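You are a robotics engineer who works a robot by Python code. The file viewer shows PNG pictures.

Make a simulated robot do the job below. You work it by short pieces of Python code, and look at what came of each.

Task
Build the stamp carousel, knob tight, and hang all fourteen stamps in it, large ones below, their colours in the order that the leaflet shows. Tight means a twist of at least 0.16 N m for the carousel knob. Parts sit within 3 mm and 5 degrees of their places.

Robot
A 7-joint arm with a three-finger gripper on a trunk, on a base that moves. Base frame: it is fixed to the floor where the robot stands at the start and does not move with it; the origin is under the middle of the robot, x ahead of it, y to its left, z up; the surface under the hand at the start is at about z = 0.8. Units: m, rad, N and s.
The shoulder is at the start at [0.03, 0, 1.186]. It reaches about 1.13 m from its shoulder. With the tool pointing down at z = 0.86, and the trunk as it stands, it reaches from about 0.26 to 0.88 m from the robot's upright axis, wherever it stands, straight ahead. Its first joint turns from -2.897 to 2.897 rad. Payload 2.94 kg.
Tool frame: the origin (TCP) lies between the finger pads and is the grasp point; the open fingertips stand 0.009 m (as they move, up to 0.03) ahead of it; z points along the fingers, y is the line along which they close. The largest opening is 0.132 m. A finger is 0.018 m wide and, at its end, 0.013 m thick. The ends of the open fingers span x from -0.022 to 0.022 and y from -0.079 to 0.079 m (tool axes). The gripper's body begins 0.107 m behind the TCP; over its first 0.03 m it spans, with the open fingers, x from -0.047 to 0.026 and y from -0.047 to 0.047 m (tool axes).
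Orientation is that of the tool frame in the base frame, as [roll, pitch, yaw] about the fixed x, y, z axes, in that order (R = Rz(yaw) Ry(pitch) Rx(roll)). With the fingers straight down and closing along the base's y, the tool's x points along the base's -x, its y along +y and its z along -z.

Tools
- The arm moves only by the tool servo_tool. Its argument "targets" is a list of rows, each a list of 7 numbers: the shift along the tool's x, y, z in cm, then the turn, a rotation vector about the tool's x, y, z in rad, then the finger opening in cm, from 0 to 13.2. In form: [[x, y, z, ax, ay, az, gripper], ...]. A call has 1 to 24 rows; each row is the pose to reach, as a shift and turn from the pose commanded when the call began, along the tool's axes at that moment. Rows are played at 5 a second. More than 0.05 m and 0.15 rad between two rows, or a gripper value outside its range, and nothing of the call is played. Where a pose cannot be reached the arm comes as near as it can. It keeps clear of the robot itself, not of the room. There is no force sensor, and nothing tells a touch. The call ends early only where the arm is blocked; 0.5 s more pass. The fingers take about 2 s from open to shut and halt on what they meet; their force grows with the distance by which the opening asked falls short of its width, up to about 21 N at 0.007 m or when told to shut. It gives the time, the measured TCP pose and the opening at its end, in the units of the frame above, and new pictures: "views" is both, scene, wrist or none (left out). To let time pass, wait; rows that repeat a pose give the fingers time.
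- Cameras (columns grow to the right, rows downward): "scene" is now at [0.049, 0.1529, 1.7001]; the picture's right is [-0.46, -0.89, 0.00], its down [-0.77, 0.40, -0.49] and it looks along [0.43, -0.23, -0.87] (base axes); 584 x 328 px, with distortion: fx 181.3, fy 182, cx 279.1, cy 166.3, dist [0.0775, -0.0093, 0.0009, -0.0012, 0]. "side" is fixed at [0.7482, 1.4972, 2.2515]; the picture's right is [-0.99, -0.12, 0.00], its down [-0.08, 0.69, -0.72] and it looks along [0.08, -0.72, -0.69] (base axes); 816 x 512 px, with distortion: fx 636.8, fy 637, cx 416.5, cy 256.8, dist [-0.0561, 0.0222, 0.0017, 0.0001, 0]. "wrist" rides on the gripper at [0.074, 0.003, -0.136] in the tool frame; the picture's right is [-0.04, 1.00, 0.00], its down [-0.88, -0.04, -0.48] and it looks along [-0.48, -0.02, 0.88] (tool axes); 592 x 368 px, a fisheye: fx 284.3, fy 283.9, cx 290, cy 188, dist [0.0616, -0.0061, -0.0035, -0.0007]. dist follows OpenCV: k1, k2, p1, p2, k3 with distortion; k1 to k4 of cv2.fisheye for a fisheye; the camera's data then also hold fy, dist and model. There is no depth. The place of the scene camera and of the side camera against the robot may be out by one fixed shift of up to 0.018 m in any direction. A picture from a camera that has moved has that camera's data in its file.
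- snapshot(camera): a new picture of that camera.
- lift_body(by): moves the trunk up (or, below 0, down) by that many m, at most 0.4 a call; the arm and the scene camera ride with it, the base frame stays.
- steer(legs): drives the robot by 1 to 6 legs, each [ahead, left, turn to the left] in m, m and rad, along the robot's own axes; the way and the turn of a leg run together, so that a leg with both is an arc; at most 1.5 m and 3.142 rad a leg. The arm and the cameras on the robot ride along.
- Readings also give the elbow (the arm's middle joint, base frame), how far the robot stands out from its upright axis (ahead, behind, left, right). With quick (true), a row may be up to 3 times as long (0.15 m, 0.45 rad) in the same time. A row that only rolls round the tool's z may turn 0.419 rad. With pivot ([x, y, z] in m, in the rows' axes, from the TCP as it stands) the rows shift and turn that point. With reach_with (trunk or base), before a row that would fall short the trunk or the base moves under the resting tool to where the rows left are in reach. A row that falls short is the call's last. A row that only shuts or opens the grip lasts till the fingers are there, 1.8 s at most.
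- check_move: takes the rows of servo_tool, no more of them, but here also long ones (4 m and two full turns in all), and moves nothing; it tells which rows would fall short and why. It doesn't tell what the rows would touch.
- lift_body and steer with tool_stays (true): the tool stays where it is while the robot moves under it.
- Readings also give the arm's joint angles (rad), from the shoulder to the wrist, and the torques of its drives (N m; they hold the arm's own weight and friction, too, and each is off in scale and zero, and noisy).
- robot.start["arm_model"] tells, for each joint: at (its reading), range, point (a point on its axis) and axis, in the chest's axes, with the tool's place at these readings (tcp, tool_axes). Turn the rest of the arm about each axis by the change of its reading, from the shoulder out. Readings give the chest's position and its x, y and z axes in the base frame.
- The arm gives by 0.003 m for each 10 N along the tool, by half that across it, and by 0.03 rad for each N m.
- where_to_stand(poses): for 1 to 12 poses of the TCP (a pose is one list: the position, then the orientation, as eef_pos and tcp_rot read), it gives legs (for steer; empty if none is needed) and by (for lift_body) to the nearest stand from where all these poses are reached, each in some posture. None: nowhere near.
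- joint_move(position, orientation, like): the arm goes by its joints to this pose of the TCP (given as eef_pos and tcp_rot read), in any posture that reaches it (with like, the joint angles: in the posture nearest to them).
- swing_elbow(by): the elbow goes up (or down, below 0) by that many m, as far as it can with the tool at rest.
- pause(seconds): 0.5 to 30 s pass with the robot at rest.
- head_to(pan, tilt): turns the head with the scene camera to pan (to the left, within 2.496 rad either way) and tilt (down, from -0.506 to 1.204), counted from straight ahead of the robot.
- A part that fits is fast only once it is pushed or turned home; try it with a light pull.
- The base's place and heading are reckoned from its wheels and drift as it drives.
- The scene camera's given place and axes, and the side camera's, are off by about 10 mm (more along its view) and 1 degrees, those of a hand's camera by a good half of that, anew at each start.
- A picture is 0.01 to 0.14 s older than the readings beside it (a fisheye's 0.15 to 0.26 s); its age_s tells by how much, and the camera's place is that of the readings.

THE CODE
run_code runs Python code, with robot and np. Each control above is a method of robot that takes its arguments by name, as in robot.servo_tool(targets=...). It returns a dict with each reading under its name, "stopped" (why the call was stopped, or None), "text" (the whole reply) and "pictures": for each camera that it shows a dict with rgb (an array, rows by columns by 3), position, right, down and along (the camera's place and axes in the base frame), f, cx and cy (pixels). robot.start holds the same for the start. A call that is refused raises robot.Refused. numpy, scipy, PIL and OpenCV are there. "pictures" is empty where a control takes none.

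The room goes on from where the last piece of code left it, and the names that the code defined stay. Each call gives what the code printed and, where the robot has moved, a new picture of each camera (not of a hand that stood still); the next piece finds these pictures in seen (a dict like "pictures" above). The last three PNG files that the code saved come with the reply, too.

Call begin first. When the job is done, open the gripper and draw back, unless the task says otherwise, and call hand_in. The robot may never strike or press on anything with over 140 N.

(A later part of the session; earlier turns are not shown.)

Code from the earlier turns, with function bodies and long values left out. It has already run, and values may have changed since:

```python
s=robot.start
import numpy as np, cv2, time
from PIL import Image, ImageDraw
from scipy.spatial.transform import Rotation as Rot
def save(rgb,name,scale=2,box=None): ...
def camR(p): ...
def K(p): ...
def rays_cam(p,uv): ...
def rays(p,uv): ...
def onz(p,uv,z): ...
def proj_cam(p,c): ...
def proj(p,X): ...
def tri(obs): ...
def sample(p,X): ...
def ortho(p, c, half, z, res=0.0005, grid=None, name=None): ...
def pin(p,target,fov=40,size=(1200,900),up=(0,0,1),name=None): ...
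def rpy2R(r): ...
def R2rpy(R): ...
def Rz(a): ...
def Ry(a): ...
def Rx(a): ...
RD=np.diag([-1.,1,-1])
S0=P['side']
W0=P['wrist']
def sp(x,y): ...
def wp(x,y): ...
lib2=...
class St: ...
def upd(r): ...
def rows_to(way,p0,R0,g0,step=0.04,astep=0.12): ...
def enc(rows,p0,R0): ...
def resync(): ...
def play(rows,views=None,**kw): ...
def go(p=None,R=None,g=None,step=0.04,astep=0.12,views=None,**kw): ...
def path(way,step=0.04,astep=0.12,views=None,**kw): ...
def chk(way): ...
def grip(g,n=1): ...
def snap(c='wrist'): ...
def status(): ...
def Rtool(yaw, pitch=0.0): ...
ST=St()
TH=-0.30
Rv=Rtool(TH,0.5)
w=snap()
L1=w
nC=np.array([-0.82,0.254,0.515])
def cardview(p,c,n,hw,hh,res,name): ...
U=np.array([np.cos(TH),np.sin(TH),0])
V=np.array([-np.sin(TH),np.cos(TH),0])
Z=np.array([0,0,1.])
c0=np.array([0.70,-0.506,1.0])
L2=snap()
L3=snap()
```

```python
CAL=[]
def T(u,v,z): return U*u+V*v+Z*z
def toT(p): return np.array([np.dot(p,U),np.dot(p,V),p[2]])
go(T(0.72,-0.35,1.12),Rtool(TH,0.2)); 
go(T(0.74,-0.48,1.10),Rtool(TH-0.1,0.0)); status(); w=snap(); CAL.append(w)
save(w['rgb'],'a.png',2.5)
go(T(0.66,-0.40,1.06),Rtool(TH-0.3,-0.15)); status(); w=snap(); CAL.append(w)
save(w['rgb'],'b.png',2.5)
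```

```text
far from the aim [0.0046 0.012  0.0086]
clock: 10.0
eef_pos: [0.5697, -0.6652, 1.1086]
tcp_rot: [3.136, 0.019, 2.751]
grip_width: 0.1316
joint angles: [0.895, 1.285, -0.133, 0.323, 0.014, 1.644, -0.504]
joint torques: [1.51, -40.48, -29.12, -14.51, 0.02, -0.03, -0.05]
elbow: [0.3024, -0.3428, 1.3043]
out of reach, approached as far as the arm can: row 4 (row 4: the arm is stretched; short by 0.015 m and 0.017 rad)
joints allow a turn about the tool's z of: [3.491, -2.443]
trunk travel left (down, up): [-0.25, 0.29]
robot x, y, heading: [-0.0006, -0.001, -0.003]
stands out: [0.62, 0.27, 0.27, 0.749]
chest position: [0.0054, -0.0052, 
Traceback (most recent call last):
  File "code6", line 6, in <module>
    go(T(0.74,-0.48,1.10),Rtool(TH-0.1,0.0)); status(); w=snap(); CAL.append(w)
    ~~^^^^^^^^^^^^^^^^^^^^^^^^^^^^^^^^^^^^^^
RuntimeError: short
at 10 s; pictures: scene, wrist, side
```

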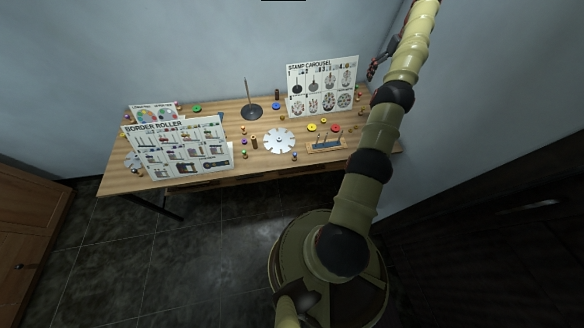

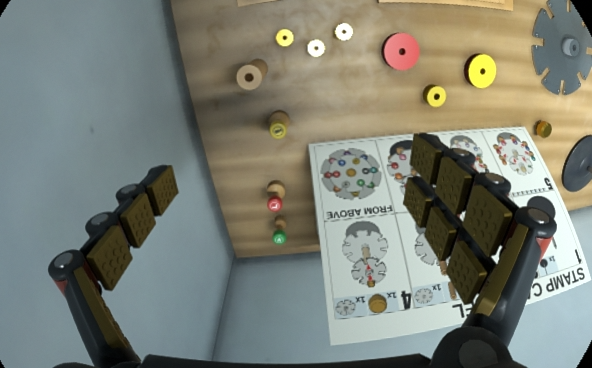

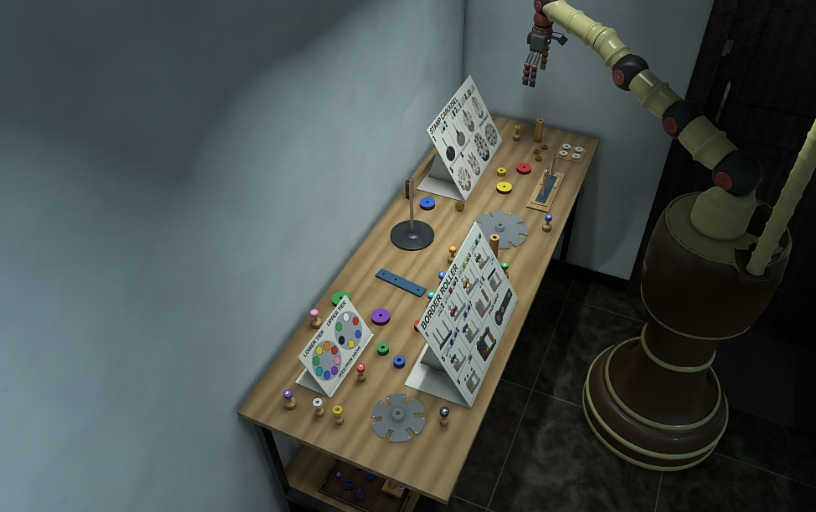

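```python
print(ST.r['text']); CAL.append(snap())
go(T(0.62,-0.40,1.08),Rtool(TH-0.2,0.0)); status(); w=snap(); CAL.append(w)
save(w['rgb'],'a.png',2.5)
go(T(0.66,-0.15,1.08),Rtool(TH,-0.1)); status(); w=snap(); CAL.append(w)
go(T(0.68,0.10,1.02),Rtool(TH,0.0)); status(); w=snap(); CAL.append(w)
save(w['rgb'],'b.png',2.5)
```

```text
clock: 10.0
eef_pos: [0.5697, -0.6652, 1.1086]
tcp_rot: [3.136, 0.019, 2.751]
grip_width: 0.1316
joint angles: [0.895, 1.285, -0.133, 0.323, 0.014, 1.644, -0.504]
joint torques: [1.51, -40.48, -29.12, -14.51, 0.02, -0.03, -0.05]
elbow: [0.3024, -0.3428, 1.3043]
out of reach, approached as far as the arm can: row 4 (row 4: the arm is stretched; short by 0.015 m and 0.017 rad)
joints allow a turn about the tool's z of: [3.491, -2.443]
trunk travel left (down, up): [-0.25, 0.29]
robot x, y, heading: [-0.0006, -0.001, -0.003]
stands out: [0.62, 0.27, 0.27, 0.749]
chest position: [0.0054, -0.0052, 1.186]
chest axes: [[1.0, 0.0, -0.0048], [0.0001, 1.0, 0.0044], [0.0048, -0.0044, 1.0]]
head pan, tilt: [-0.482, 1.056]
t 11.6 p [ 0.4689 -0.5598  1.0775] err mm [-5.2005  5.5571 -2.5   ] rot err [-0.0095 -0.0016  0.0014] w 0.1316 
 q [0.908, 0.557, 0.305, 1.169, -0.005, 1.096, -0.407] tq [1.62, -32.42, -26.37, -14.39, 0.04, -0.04, -0.01] 
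 base [-0.0006, -0.001, -0.003] trunk [-0.25, 0.29] elbow [0.2224, -0.2474, 1.4956]
t 13.7 p [ 0.5769 -0.338   1.0771] err mm [-9.2941  0.3438 -2.9   ] rot err [-0.01   -0.0001  0.0024] w 0.1316 
 q [0.543, 0.442, 0.353, 1.309, -0.035, 1.127, -0.227] tq [1.65, -29.6, -25.19, -13.92, 0.08, 0.33, -0.08] 
 base [-0.0006, -0.001, -0.003] trunk [-0.255, 0.285] elbow [0.272, -0.1441, 1.5208]
t 16.1 p [ 0.6715 -0.1037  1.0115] err mm [-7.6808  1.7201 -8.5   ] rot err [-0.0041  0.0023 -0.0006] w 0.1316 
 q [0.161, 0.436, 0.433, 1.367, -0.007, 0.901, 0.143] tq [2.07, -30.52, -24.92, -12.46, 0.23, -0.1, -0.04] 
 base [-0.0006, -0.001, -0.003] trunk [-0.255, 0.285] elbow [0.3177, -0.047, 1.5042]
at 16 s; pictures: scene, wrist, side, a.png, b.png
```

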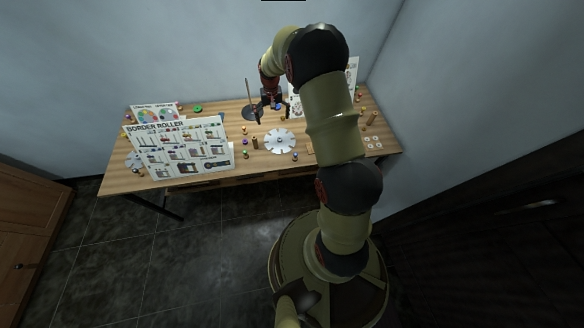

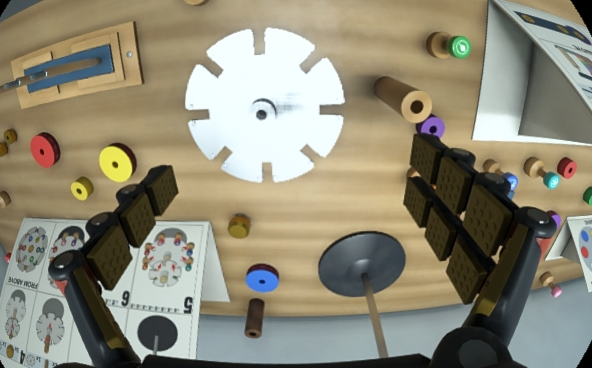

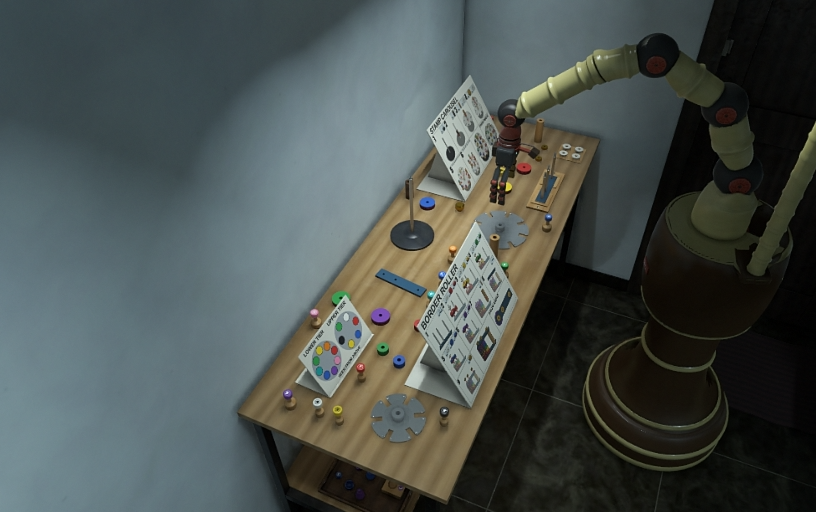

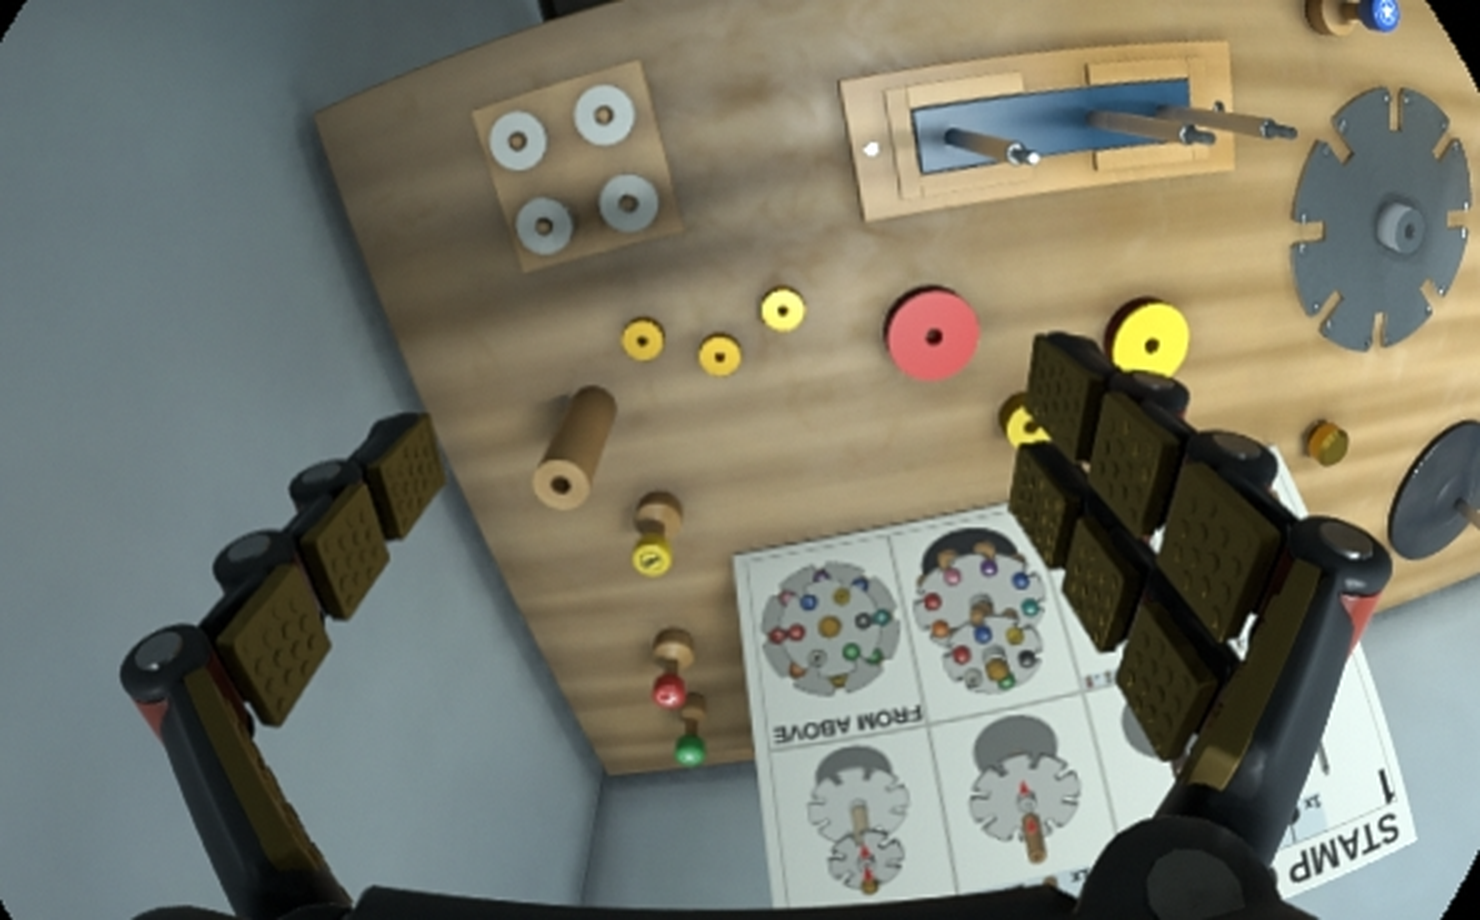

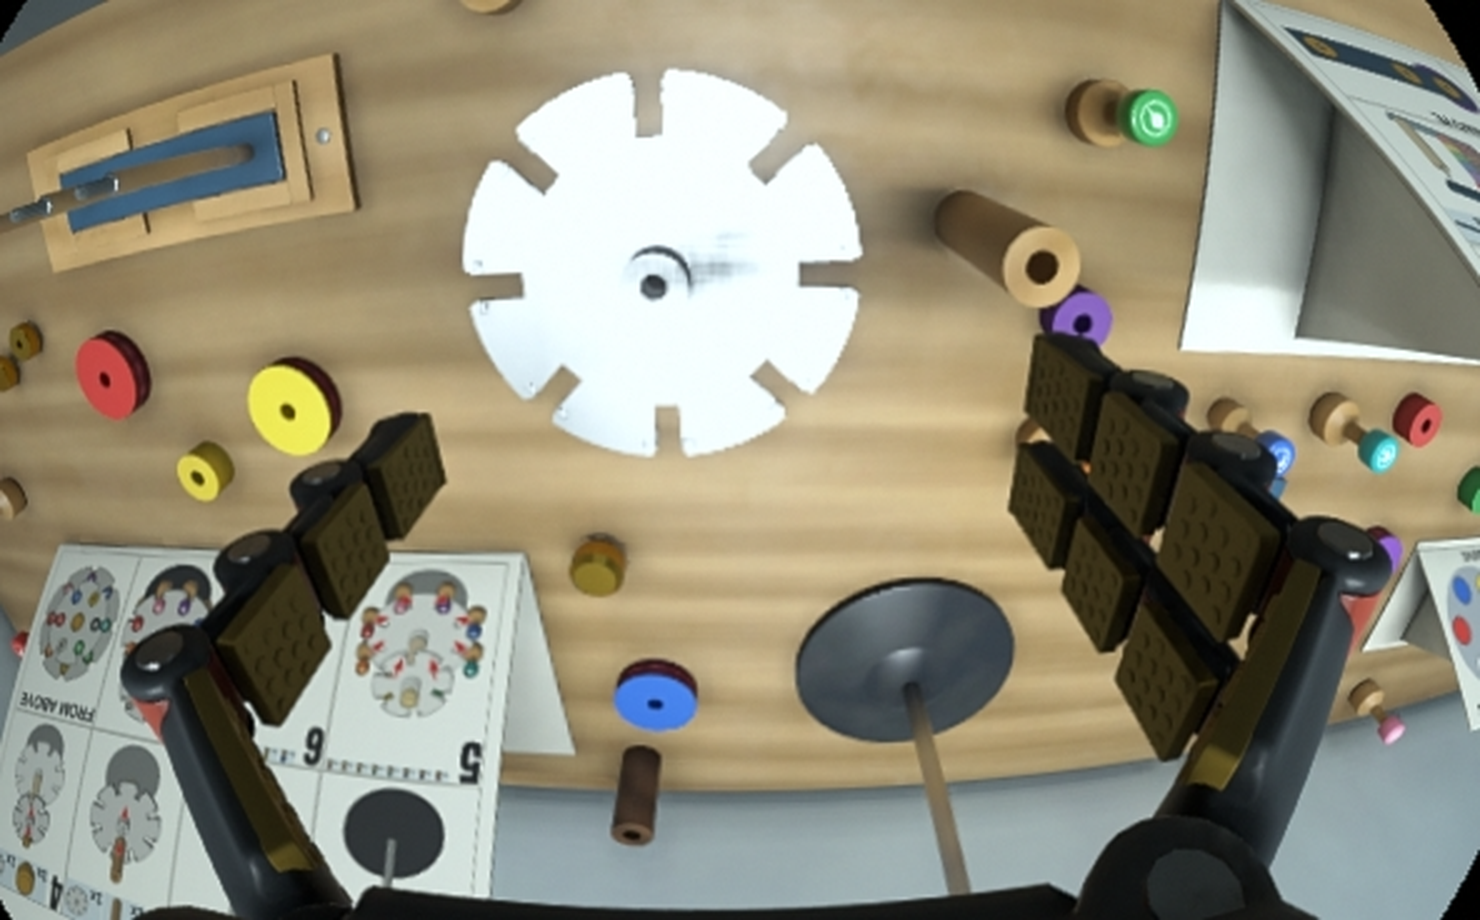

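```python
lib3=r'''
def play(rows,views=None,tol=0.02,**kw):
    r=None
    while rows:
        resync()
        n=24
        for i,(p,R,g) in enumerate(rows[:24]):
            if np.linalg.norm(Rot.from_matrix(ST.cR.T@R).as_rotvec())>2.8: n=i; break
        part,rows=rows[:n],rows[n:]
        a=dict(targets=enc(part,ST.cp,ST.cR),**kw)
        if views and not rows: a['views']=views
        r=upd(robot.servo_tool(**a))
        ST.cp,ST.cR,ST.g=np.array(part[-1][0]),part[-1][1],part[-1][2]
        e=np.linalg.norm(ST.p-ST.cp)
        if r['stopped'] or 'out of reach' in r['text'] or e>tol:
            print('err',ST.p-ST.cp); print(r['text'][:700]); raise RuntimeError('stopped or short')
    return r
def rerr(R): return np.linalg.norm(Rot.from_matrix(ST.R@R.T).as_rotvec())
def go(p=None,R=None,g=None,step=0.04,astep=0.12,fine=0,ptol=0.0006,rtol=0.004,**kw):
    p=ST.cp.copy() if p is None else np.array(p,float); R=ST.cR if R is None else R; g=ST.g if g is None else g
    r=play(rows_to([(p,R,g)],ST.p,ST.R,ST.g,step,astep),**kw)
    for i in range(fine):
        if np.linalg.norm(ST.p-p)<ptol and rerr(R)<rtol: break
        r=play([(p,R,g)])
    return r
def path(way,step=0.04,astep=0.12,fine=0,**kw):
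    r=play(rows_to([(w[0],w[1],w[2] if len(w)>2 else ST.g) for w in way],ST.p,ST.R,ST.g,step,astep),**kw)
    if fine and (np.linalg.norm(ST.p-ST.cp)>0.0006 or rerr(ST.cR)>0.004): r=go(fine=fine-1)
    return r
def rel(dp=(0,0,0),rv=(0,0,0),g=None,n=1,**kw):
    # shift and turn (base axes) from the commanded pose, open loop
    g=ST.g if g is None else g; dp=np.array(dp,float); rv=np.array(rv,float)
    rows=[[float(x) for x in list(ST.R.T@dp*100*(i/n))+list(ST.R.T@rv*(i/n))+[g*100]] for i in range(1,n+1)]
    r=upd(robot.servo_tool(targets=rows,**kw)); ST.g=g; ST.cp=ST.cp+dp; ST.cR=Rot.from_rotvec(rv).as_matrix()@ST.cR
    if 'out of reach' in r['text']: print(r['text'][:600])
    return r
def grip(g,n=1):
    r=upd(robot.servo_tool(targets=[[0,0,0,0,0,0,g*100]]*n)); ST.g=g; return r['grip_width']
def chk(way):
    rows=[(np.array(w[0],float),w[1],ST.g) for w in way]
    r=robot.check_move(targets=enc(rows,ST.p,ST.R)); print(r['text']); return r
def snap(c='wrist'):
    r=robot.snapshot(camera=c); p=r['pictures'][c]
    if c=='wrist': p['tp']=ST.p.copy(); p['tR']=ST.R.copy()
    return p
'''
open('lib3.py','w').write(lib3); exec(lib3)
def RR(yaw,pitch,roll=0): return Rz(TH+yaw)@Ry(-pitch)@Rx(roll)@RD
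poses=[(T(0.68,-0.05,1.05),RR(-0.8,0.0)),(T(0.70,-0.12,1.05),RR(-1.4,0.0)),(T(0.72,-0.15,1.03),RR(-0.7,0.3)),(T(0.74,-0.15,1.0),RR(0,0.4)),(T(0.72,-0.2,1.02),RR(0,0.1,0.35)),(T(0.72,-0.2,1.02),RR(0,0.1,-0.35)),(T(0.68,-0.2,1.05),RR(0.7,0.1)),(T(0.68,-0.15,1.05),RR(1.4,0.0)),(T(0.68,-0.12,1.04),RR(0.6,-0.3)),(T(0.70,-0.08,0.96),RR(0,0)),(T(0.66,-0.10,1.04),RR(0,-0.4)),(T(0.72,-0.1,1.12),RR(0,0))]
chk(poses)
for p,R in poses:
    go(p,R); robot.pause(seconds=0.5); w=snap(); CAL.append(w)
    print((ST.p-p)*1e3, rerr(R), w['tR'].T@(w['position']-w['tp']))
ims=[c['rgb'] for c in CAL[-12:]]
Image.fromarray(np.vstack([np.hstack(ims[i*3:i*3+3]) for i in range(4)]).astype(np.uint8)).save('a.png')
```

```text
every row is in reach
[ 2.4472 -1.4794  2.4   ] 0.0078413549023753 [ 0.074   0.0045 -0.1348]
[-0.3731  1.6045  1.2   ] 0.0077329574744688 [ 0.0724  0.0029 -0.1351]
[-2.2142  0.375  -0.1   ] 0.005333024100442976 [ 0.0742  0.0034 -0.1336]
[ 1.779  -3.1146 -1.8   ] 0.006869634035473782 [ 0.0756  0.0027 -0.1367]
[ 2.1618  0.5418 -0.1   ] 0.0036658246109082925 [ 0.0746  0.0038 -0.1357]
[-4.3382  2.0418 -0.4   ] 0.00809606362188014 [ 0.0727  0.0037 -0.1362]
[2.0752 1.921  0.5   ] 0.009814379325708935 [ 0.0754  0.0028 -0.1368]
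[-1.8008 -1.8458  1.    ] 0.007387458802465793 [ 0.0763  0.0006 -0.1355]
[0.4336 1.2941 1.5   ] 0.0023198403819029018 [ 0.0733  0.0011 -0.1347]
[ 1.2061 -1.1089 -2.3   ] 0.009875422795027294 [ 0.0729  0.0028 -0.1368]
[-2.2701 -1.523  -1.4   ] 0.009623807523241526 [ 0.0724  0.0019 -0.1361]
[ 1.2097  1.1082 -2.    ] 0.01131618828921247 [ 0.0731  0.001  -0.1376]
at 45 s; pictures: scene, wrist, side, a.png
```

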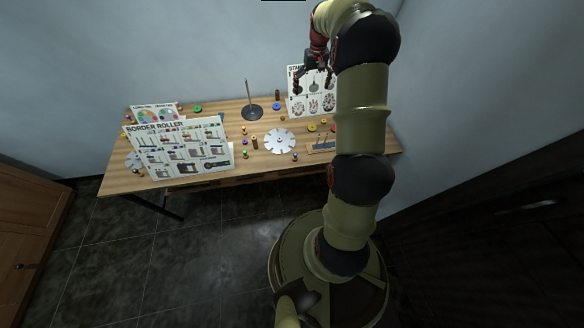

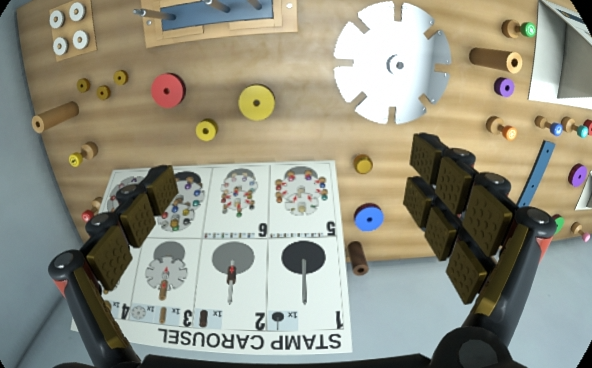

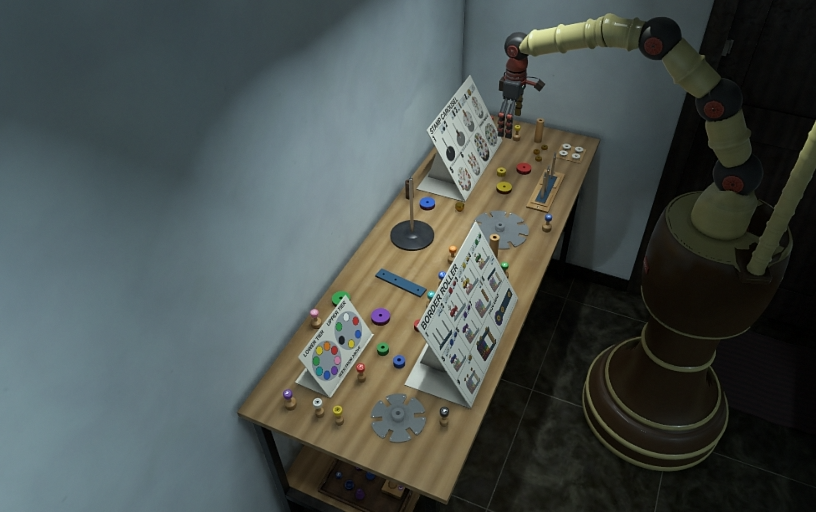

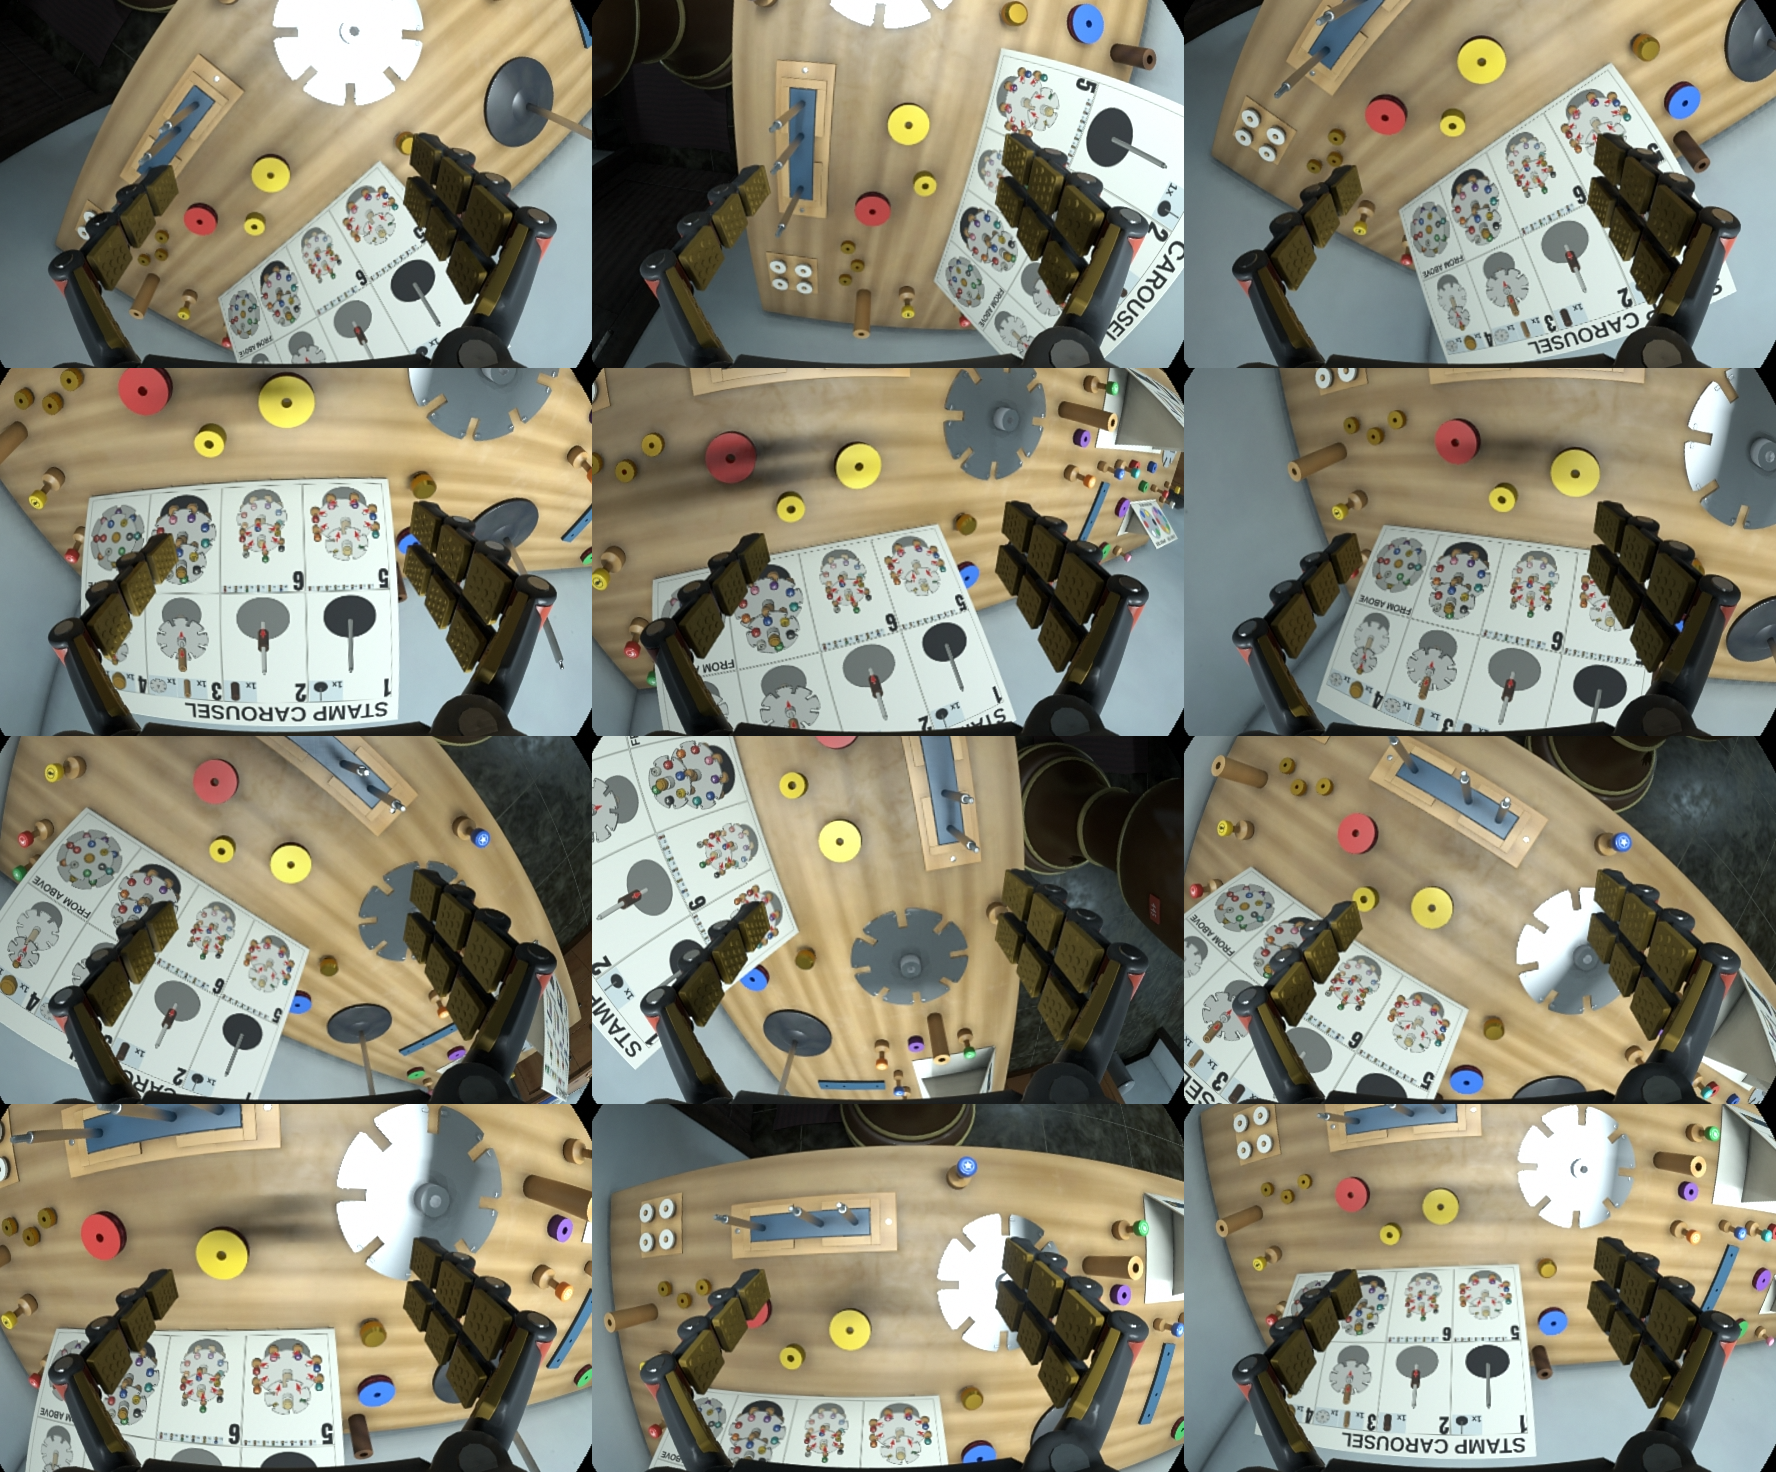

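```python
import pickle
ALL=[W0,L1,L2,L3]+CAL
W0['tp']=np.array(s['eef_pos']); W0['tR']=rpy2R(s['tcp_rot'])
pickle.dump(ALL,open('cal.pkl','wb'))
offs=np.array([w['tR'].T@(w['position']-w['tp']) for w in ALL]); print(offs.mean(0),offs.std(0))
Rs=Rot.from_matrix([w['tR'].T@camR(w) for w in ALL]); Rm=Rs.mean(); print(Rm.as_matrix(),(Rs*Rm.inv()).as_rotvec().std(0))
mask=np.full((368,592),255,np.uint8)
cv2.fillPoly(mask,[np.array([(40,260),(90,205),(150,160),(182,160),(185,200),(110,300),(150,345),(425,345),(450,310),(398,205),(405,128),(440,128),(560,205),(560,260),(520,368),(85,368)])],0)
sift=cv2.SIFT_create(contrastThreshold=0.02)
F=[]
for w in ALL:
    g=cv2.cvtColor(w['rgb'].astype(np.uint8),cv2.COLOR_RGB2GRAY); g=cv2.resize(g,None,fx=2,fy=2,interpolation=cv2.INTER_CUBIC)
    k,d=sift.detectAndCompute(g,cv2.resize(mask,None,fx=2,fy=2,interpolation=cv2.INTER_NEAREST))
    uv=(np.array([x.pt for x in k])-0.25+0.5)/2-0.5; F.append((uv,d,np.array([x.size/2 for x in k])))
print([len(f[0]) for f in F])
bf=cv2.BFMatcher(); par={}
def find(a):
    while par.setdefault(a,a)!=a: a=par[a]
    return a
t0=time.time()
for i in range(len(ALL)):
    for j in range(i):
        m=[a for a,b in bf.knnMatch(F[i][1],F[j][1],k=2) if a.distance<0.7*b.distance]
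        if not m: continue
        a=np.array([x.queryIdx for x in m]); b=np.array([x.trainIdx for x in m])
        da=rays(ALL[i],F[i][0][a]); db=rays(ALL[j],F[j][0][b]); t=ALL[i]['position']-ALL[j]['position']
        n=np.cross(da,db); dist=np.abs(n@t)/np.linalg.norm(n,axis=1)
        for x,y,dd in zip(a,b,dist):
            if dd<0.012 and F[i][2][x]<10: par[find((i,x))]=find((j,y))
tr={}
for a in list(par): tr.setdefault(find(a),[]).append(a)
tracks=[]
for t in tr.values():
    if len(t)>=4 and len({a for a,b in t})==len(t):
        X,res=tri([(ALL[a],F[a][0][b]) for a,b in t])
        if np.abs(res).max()<9 and 0.75<X[2]<1.1: tracks.append((X,t))
print(len(tracks),sum(len(t) for X,t in tracks),time.time()-t0)
```

```text
[ 0.0739  0.0026 -0.1356] [0.0011 0.001  0.001 ]
[[-0.0432 -0.8787 -0.4754]
 [ 0.9991 -0.0382 -0.0202]
 [-0.0004 -0.4759  0.8795]] [0.0022 0.0019 0.0014]
[2484, 2434, 2225, 2369, 1633, 1614, 1798, 1837, 1695, 1913, 2564, 2040, 2650, 2238, 2837, 2157, 2572, 1937, 1637, 1970]
1100 7206 65.62116408348083
at 45 s; pictures: none, as the robot has not moved
```

```python
from scipy.optimize import least_squares
from scipy.sparse import lil_matrix
trs=sorted(tracks,key=lambda t:-len(t[1]))[:600]
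ci=np.array([a for X,t in trs for a,b in t]); pi=np.array([k for k,(X,t) in enumerate(trs) for _ in t]); ob=np.array([F[a][0][b] for X,t in trs for a,b in t])
X0=np.array([X for X,t in trs]); nc=len(ALL)
CR=np.array([camR(w) for w in ALL]); CP=np.array([w['position'] for w in ALL])
def BA(ci,pi,ob,X0,CR,CP,cam,sp=0.001,sr=0.002,iters=15,intr=False):
    # unknown: common mount correction (6), per-picture correction (6), points ; Gauss-Newton with Schur by sparse solve
    import scipy.sparse as sps, scipy.sparse.linalg as spl
    nc=len(CR); npnt=len(X0); m=np.zeros(6); c=np.zeros((nc,6)); X=X0.copy(); I=np.zeros(4)
    def res(m,c,X,I):
        R=CR@Rot.from_rotvec(m[3:]).as_matrix()@Rot.from_rotvec(c[:,3:]).as_matrix(); Pp=CP+np.einsum('nij,nj->ni',CR,m[:3]+c[:,:3])
        cc=dict(cam); cc['f']=cam['f']+I[0]; cc['fy']=cam['fy']+I[0]; cc['cx']=cam['cx']+I[1]; cc['cy']=cam['cy']+I[2]; cc['dist']=cam['dist']+np.array([I[3]/100,0,0,0])
        return (proj_cam(cc,np.einsum('nji,nj->ni',R[ci],X[pi]-Pp[ci]))-ob)
    N=len(ci); rows=np.arange(2*N)
    for it in range(iters):
        r=res(m,c,X,I); e=np.linalg.norm(r,axis=1); wt=np.repeat(1/0.4/np.sqrt(1+(e/0.6)**2),2)
        D=[];Rw=[];Cl=[]; h=1e-6
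        for k in range(6):
            d=np.zeros(6); d[k]=h
            D+=[(res(m+d,c,X,I)-r).ravel()/h*wt,(res(m,c+d,X,I)-r).ravel()/h*wt]; Rw+=[rows,rows]; Cl+=[np.full(2*N,k),np.repeat(10+ci*6+k,2)]
        for k in range(4):
            d=np.zeros(4); d[k]=1e-4; D.append((res(m,c,X,I+d)-r).ravel()/1e-4*wt); Rw.append(rows); Cl.append(np.full(2*N,6+k))
        for k in range(3):
            d=np.zeros(3); d[k]=h; D.append((res(m,c,X+d,I)-r).ravel()/h*wt); Rw.append(rows); Cl.append(np.repeat(10+nc*6+pi*3+k,2))
        J=sps.csr_matrix((np.concatenate(D),(np.concatenate(Rw),np.concatenate(Cl))),shape=(2*N,10+nc*6+3*npnt))
        pr=np.r_[np.full(3,1/0.02**2),np.full(3,1/0.05**2),np.full(4,1/3.**2 if intr else 1e8),np.tile([1/sp**2]*3+[1/sr**2]*3,nc),np.full(3*npnt,1e-2)]
        x=np.r_[m,I,c.ravel(),np.zeros(3*npnt)]
        H=(J.T@J+sps.diags(pr)).tocsc(); dx=-spl.spsolve(H,J.T@(r.ravel()*wt)+pr*x)
        m=m+dx[:6]; I=I+dx[6:10]; c=c+dx[10:10+6*nc].reshape(-1,6); X=X+dx[10+6*nc:].reshape(-1,3)
    e=np.linalg.norm(res(m,c,X,I),axis=1)
    return m,c,X,I,e
for intr in (False,True):
    m,c,X,I,e=BA(ci,pi,ob,X0,CR,CP,W0,intr=intr)
    print('mount',m*1e3,'intr',I,'median e',np.median(e),'per-pic std',c.std(0)*1e3)
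print(c*1e3)
```

```text
mount [  2.2792   3.4533   6.8422 -11.007  -11.4178  -0.9215] intr [-0.  0.  0. -0.] median e 0.19414841348487777 per-pic std [0.9623 0.765  0.7216 1.9409 1.0202 1.7998]
mount [  2.2983   3.8446   6.4988 -13.1041 -10.6218  -1.0252] intr [ 0.0396  0.2767  0.7877 -0.0758] median e 0.19534037849502187 per-pic std [0.9697 0.7635 0.7217 1.8907 0.893  1.7636]
[[-0.4407  0.1041  0.3642 -0.0102  0.0646  1.1634]
 [-2.9847 -1.9637  2.4238  5.2364  0.5435  3.2962]
 [-0.4807  0.515  -0.0529  1.2072 -1.1289 -0.7739]
 [ 1.3638 -0.0289 -1.3636  0.8876 -0.8116  0.9707]
 [-0.2013 -0.4365  0.0771  1.4693  0.8457  1.4237]
 [ 0.2213  1.7789 -0.8559 -5.52    1.5339 -5.0257]
 [ 1.7813  0.3913 -0.4921 -1.3413 -1.4746 -2.7865]
 [ 0.3651 -0.1704  0.6807  1.0491  0.0747 -1.4518]
 [-1.1374  0.5777 -0.0569  1.116   1.1998  1.512 ]
 [ 0.2509 -0.277  -0.0091 -0.7871 -0.6193 -0.3285]
 [ 0.3694  0.6092 -0.6941 -0.266   1.6852  0.0725]
 [ 0.3647  0.8345  0.5347 -0.5873 -0.5673 -1.5841]
 [-0.9399 -0.5128 -0.3651 -1.0592 -1.4474  0.556 ]
 [-0.0636 -0.3273 -0.1494  0.9824  0.4464  1.1463]
 [ 0.0336  0.2594  0.1227 -0.7752 -0.6432 -0.3879]
 [ 0.4884  0.5231 -0.2388 -0.9063  0.4667 -0.8068]
 [-0.5077 -0.2965  0.0261 -0.3402 -0.6851  0.1057]
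 [-0.0268  0.0305  0.2095  0.2857  0.1912  1.6538]
 [ 0.7268 -0.3364 -0.232  -0.1097  0.1932  0.1537]
 [ 0.8232 -1.2645  0.0872 -0.5521  0.1153  1.0896]]
at 45 s; pictures: none, as the robot has not moved
```

```python
m,c,X,I,e=BA(ci,pi,ob,X0,CR,CP,W0,intr=False)
MOUNT=m.copy(); MAPX=X.copy()
NOMP=offs.mean(0); NOMR=Rm.as_matrix()
CT=NOMP+NOMR@MOUNT[:3]; CRT=NOMR@Rot.from_rotvec(MOUNT[3:]).as_matrix(); print(CT,CRT)
def setpose(w,P,R):
    w=dict(w); w['position']=P; w['right'],w['down'],w['along']=R[:,0],R[:,1],R[:,2]; return w
def fixw(w):
    if w.get('fixed'): return w
    R=camR(w); w=setpose(w,w['position']+R@MOUNT[:3],R@Rot.from_rotvec(MOUNT[3:]).as_matrix()); w['fixed']=True
    w['cR']=camR(w)@CRT.T; w['cp']=w['position']-w['cR']@CT
    return w
def snap(c='wrist',wait=0.5):
    if wait: upd(robot.pause(seconds=wait))
    r=robot.snapshot(camera=c); p=r['pictures'][c]
    if c=='wrist': p['tp']=ST.p.copy(); p['tR']=ST.R.copy(); p=fixw(p); p['w']=ST.w
    return p
def intool(w): return setpose(w,CT,CRT)
ALLF=[]
for w,cc in zip(ALL,c):
    R=camR(w); ALLF.append(setpose(w,w['position']+R@(m[:3]+cc[:3]),R@Rot.from_rotvec(m[3:]).as_matrix()@Rot.from_rotvec(cc[3:]).as_matrix()))
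d=[]
for w in ALLF:
    d.append(np.r_[w['tR'].T@(w['position']-w['tp'])-CT,Rot.from_matrix(w['tR'].T@camR(w)@CRT.T).as_rotvec()])
print(np.array(d)[8:].std(0)*1e3, c[8:].std(0)*1e3)
print(robot.snapshot(camera='wrist').keys())
go(T(0.62,0.0,1.05),RR(0,0))
FG={}
for g in (0.09,0.06,0.04,0.03,0.015,0.0):
    grip(g); FG[g]=snap(); FG[g]['side']=snap('side',0); print(g,ST.w,ST.p,FG[g]['cp'])
ims=[FG[g]['rgb'][60:,130:480] for g in FG]
save(np.vstack([np.hstack(ims[:3]),np.hstack(ims[3:])]),'a.png',1.7)
u0=proj(S0,ST.p).astype(int)
save(np.hstack([FG[g]['side']['rgb'][u0[1]-70:u0[1]+30,u0[0]-25:u0[0]+35] for g in FG]),'b.png',5)
```

```text
[ 0.0676  0.0046 -0.1312] [[-0.0479 -0.8734 -0.4846]
 [ 0.9988 -0.037  -0.032 ]
 [ 0.01   -0.4855  0.8742]]
[1.0426 0.93   0.8386 2.2541 1.8244 1.4178] [0.5901 0.5776 0.3126 0.7073 0.9837 0.9918]
dict_keys(['stopped', 'text', 'taken', 'pictures'])
0.09 0.0901 [ 0.5952 -0.1823  1.0553] [ 0.5969 -0.183   1.0545]
0.06 0.0602 [ 0.5955 -0.1823  1.0556] [ 0.5971 -0.1831  1.0548]
0.04 0.0401 [ 0.5953 -0.1822  1.0549] [ 0.5961 -0.1838  1.0558]
0.03 0.0299 [ 0.5952 -0.1828  1.0542] [ 0.5971 -0.1832  1.0548]
0.015 0.0151 [ 0.5956 -0.1838  1.0552] [ 0.5951 -0.1824  1.0551]
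0.0 0.0 [ 0.5956 -0.1835  1.0551] [ 0.5952 -0.1821  1.0552]
at 56 s; pictures: scene, wrist, side, a.png, b.png
```

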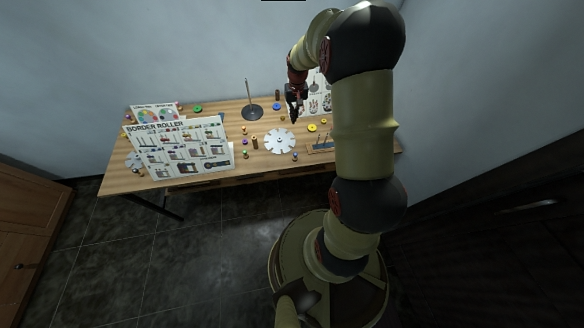

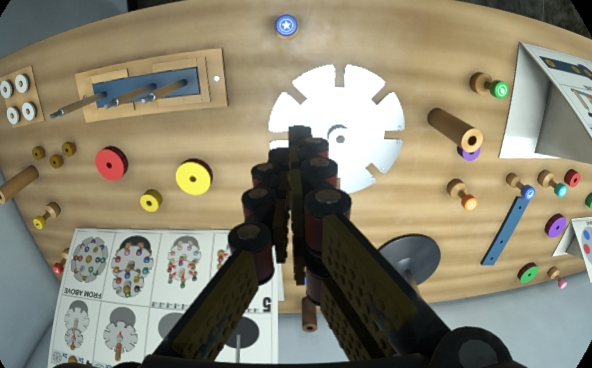

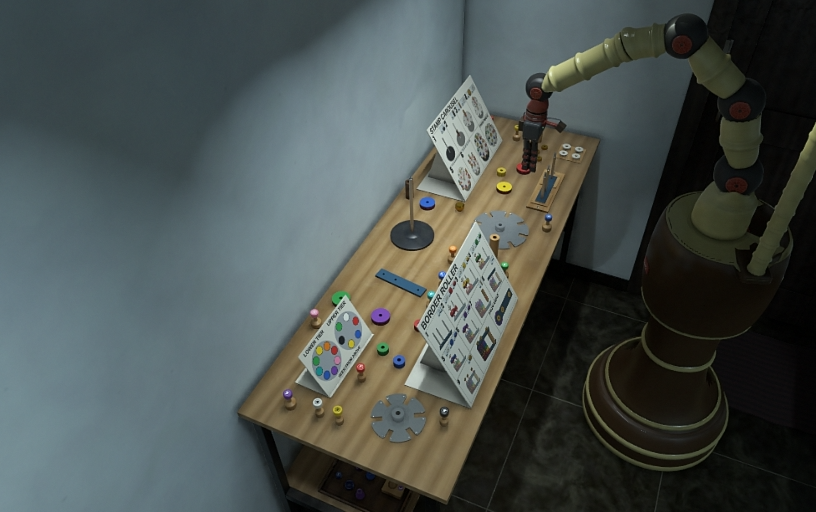

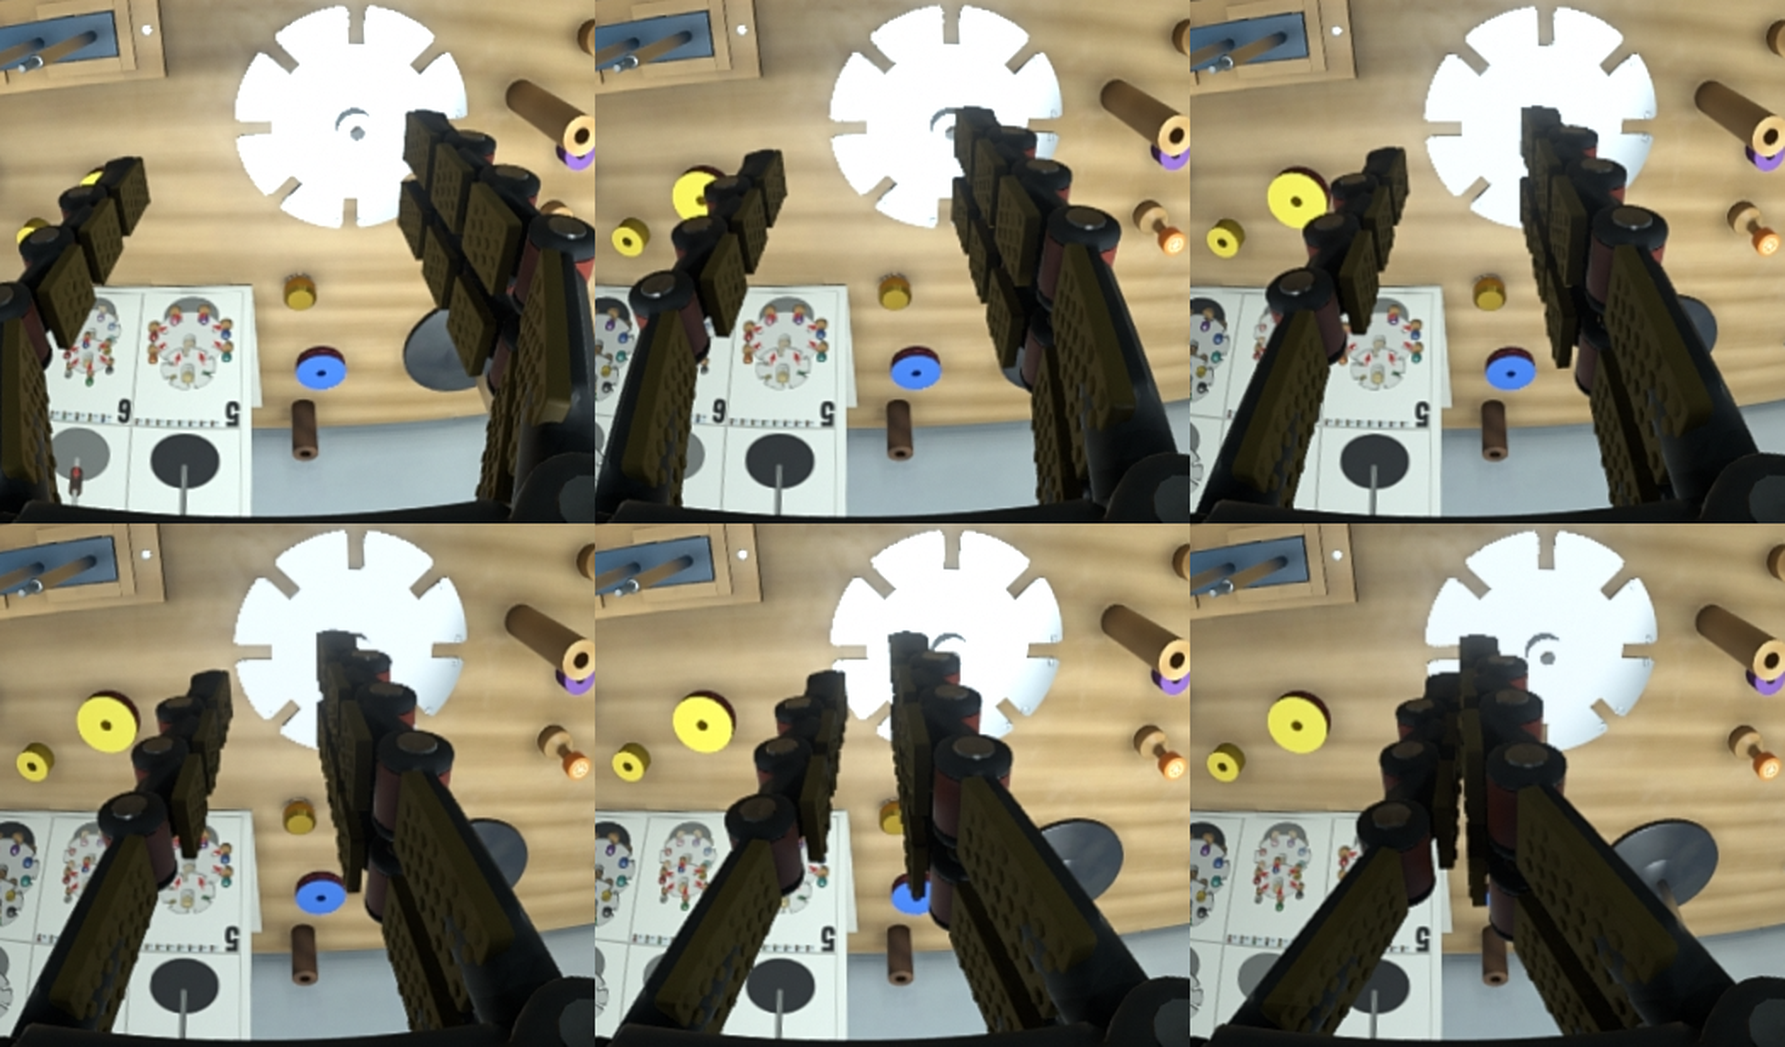

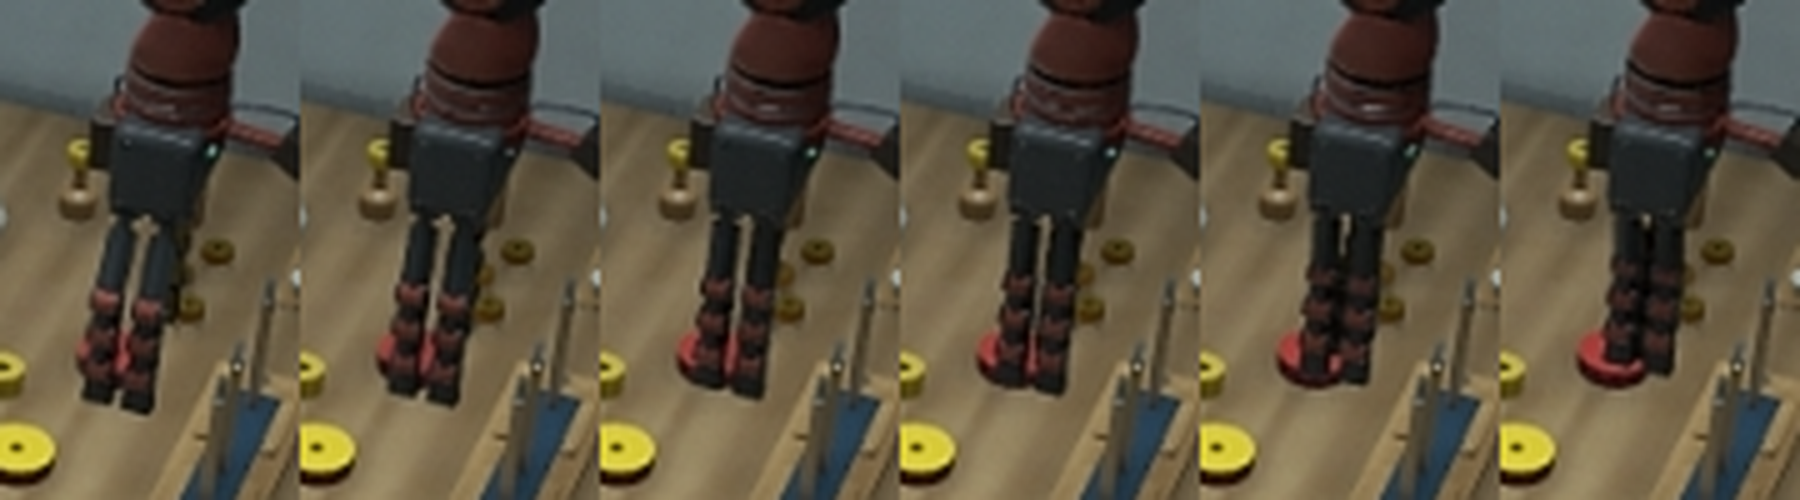

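```python
def padview(w,y,res=0.0003):
    xs=np.arange(-0.035,0.035,res); zs=np.arange(-0.07,0.045,res)
    Xx,Zz=np.meshgrid(xs,zs)
    im=sample(intool(w),np.stack([Xx,np.full_like(Xx,y),Zz],-1)).astype(float)
    im=(255*(im/255)**0.5).astype(np.uint8).copy()
    for z in np.arange(-0.06,0.045,0.01):
        r=int((z+0.07)/res); cv2.line(im,(0,r),(im.shape[1],r),(0,255,255),1); cv2.putText(im,'%d'%round(z*1e3),(2,r-2),0,.35,(255,0,0),1)
    for x in (-0.022,-0.009,0,0.009,0.022):
        r=int((x+0.035)/res); cv2.line(im,(r,0),(r,im.shape[0]),(255,255,0),1)
    return im
WS=[(ALLF[-1],0.1316),(FG[0.09],0.09),(FG[0.06],0.06),(FG[0.04],0.04)]
save(np.vstack([np.hstack([padview(w,sg*g/2) for w,g in WS]) for sg in (-1,1)]),'a.png',1.5)
```

```text
at 56 s; pictures: a.png
```

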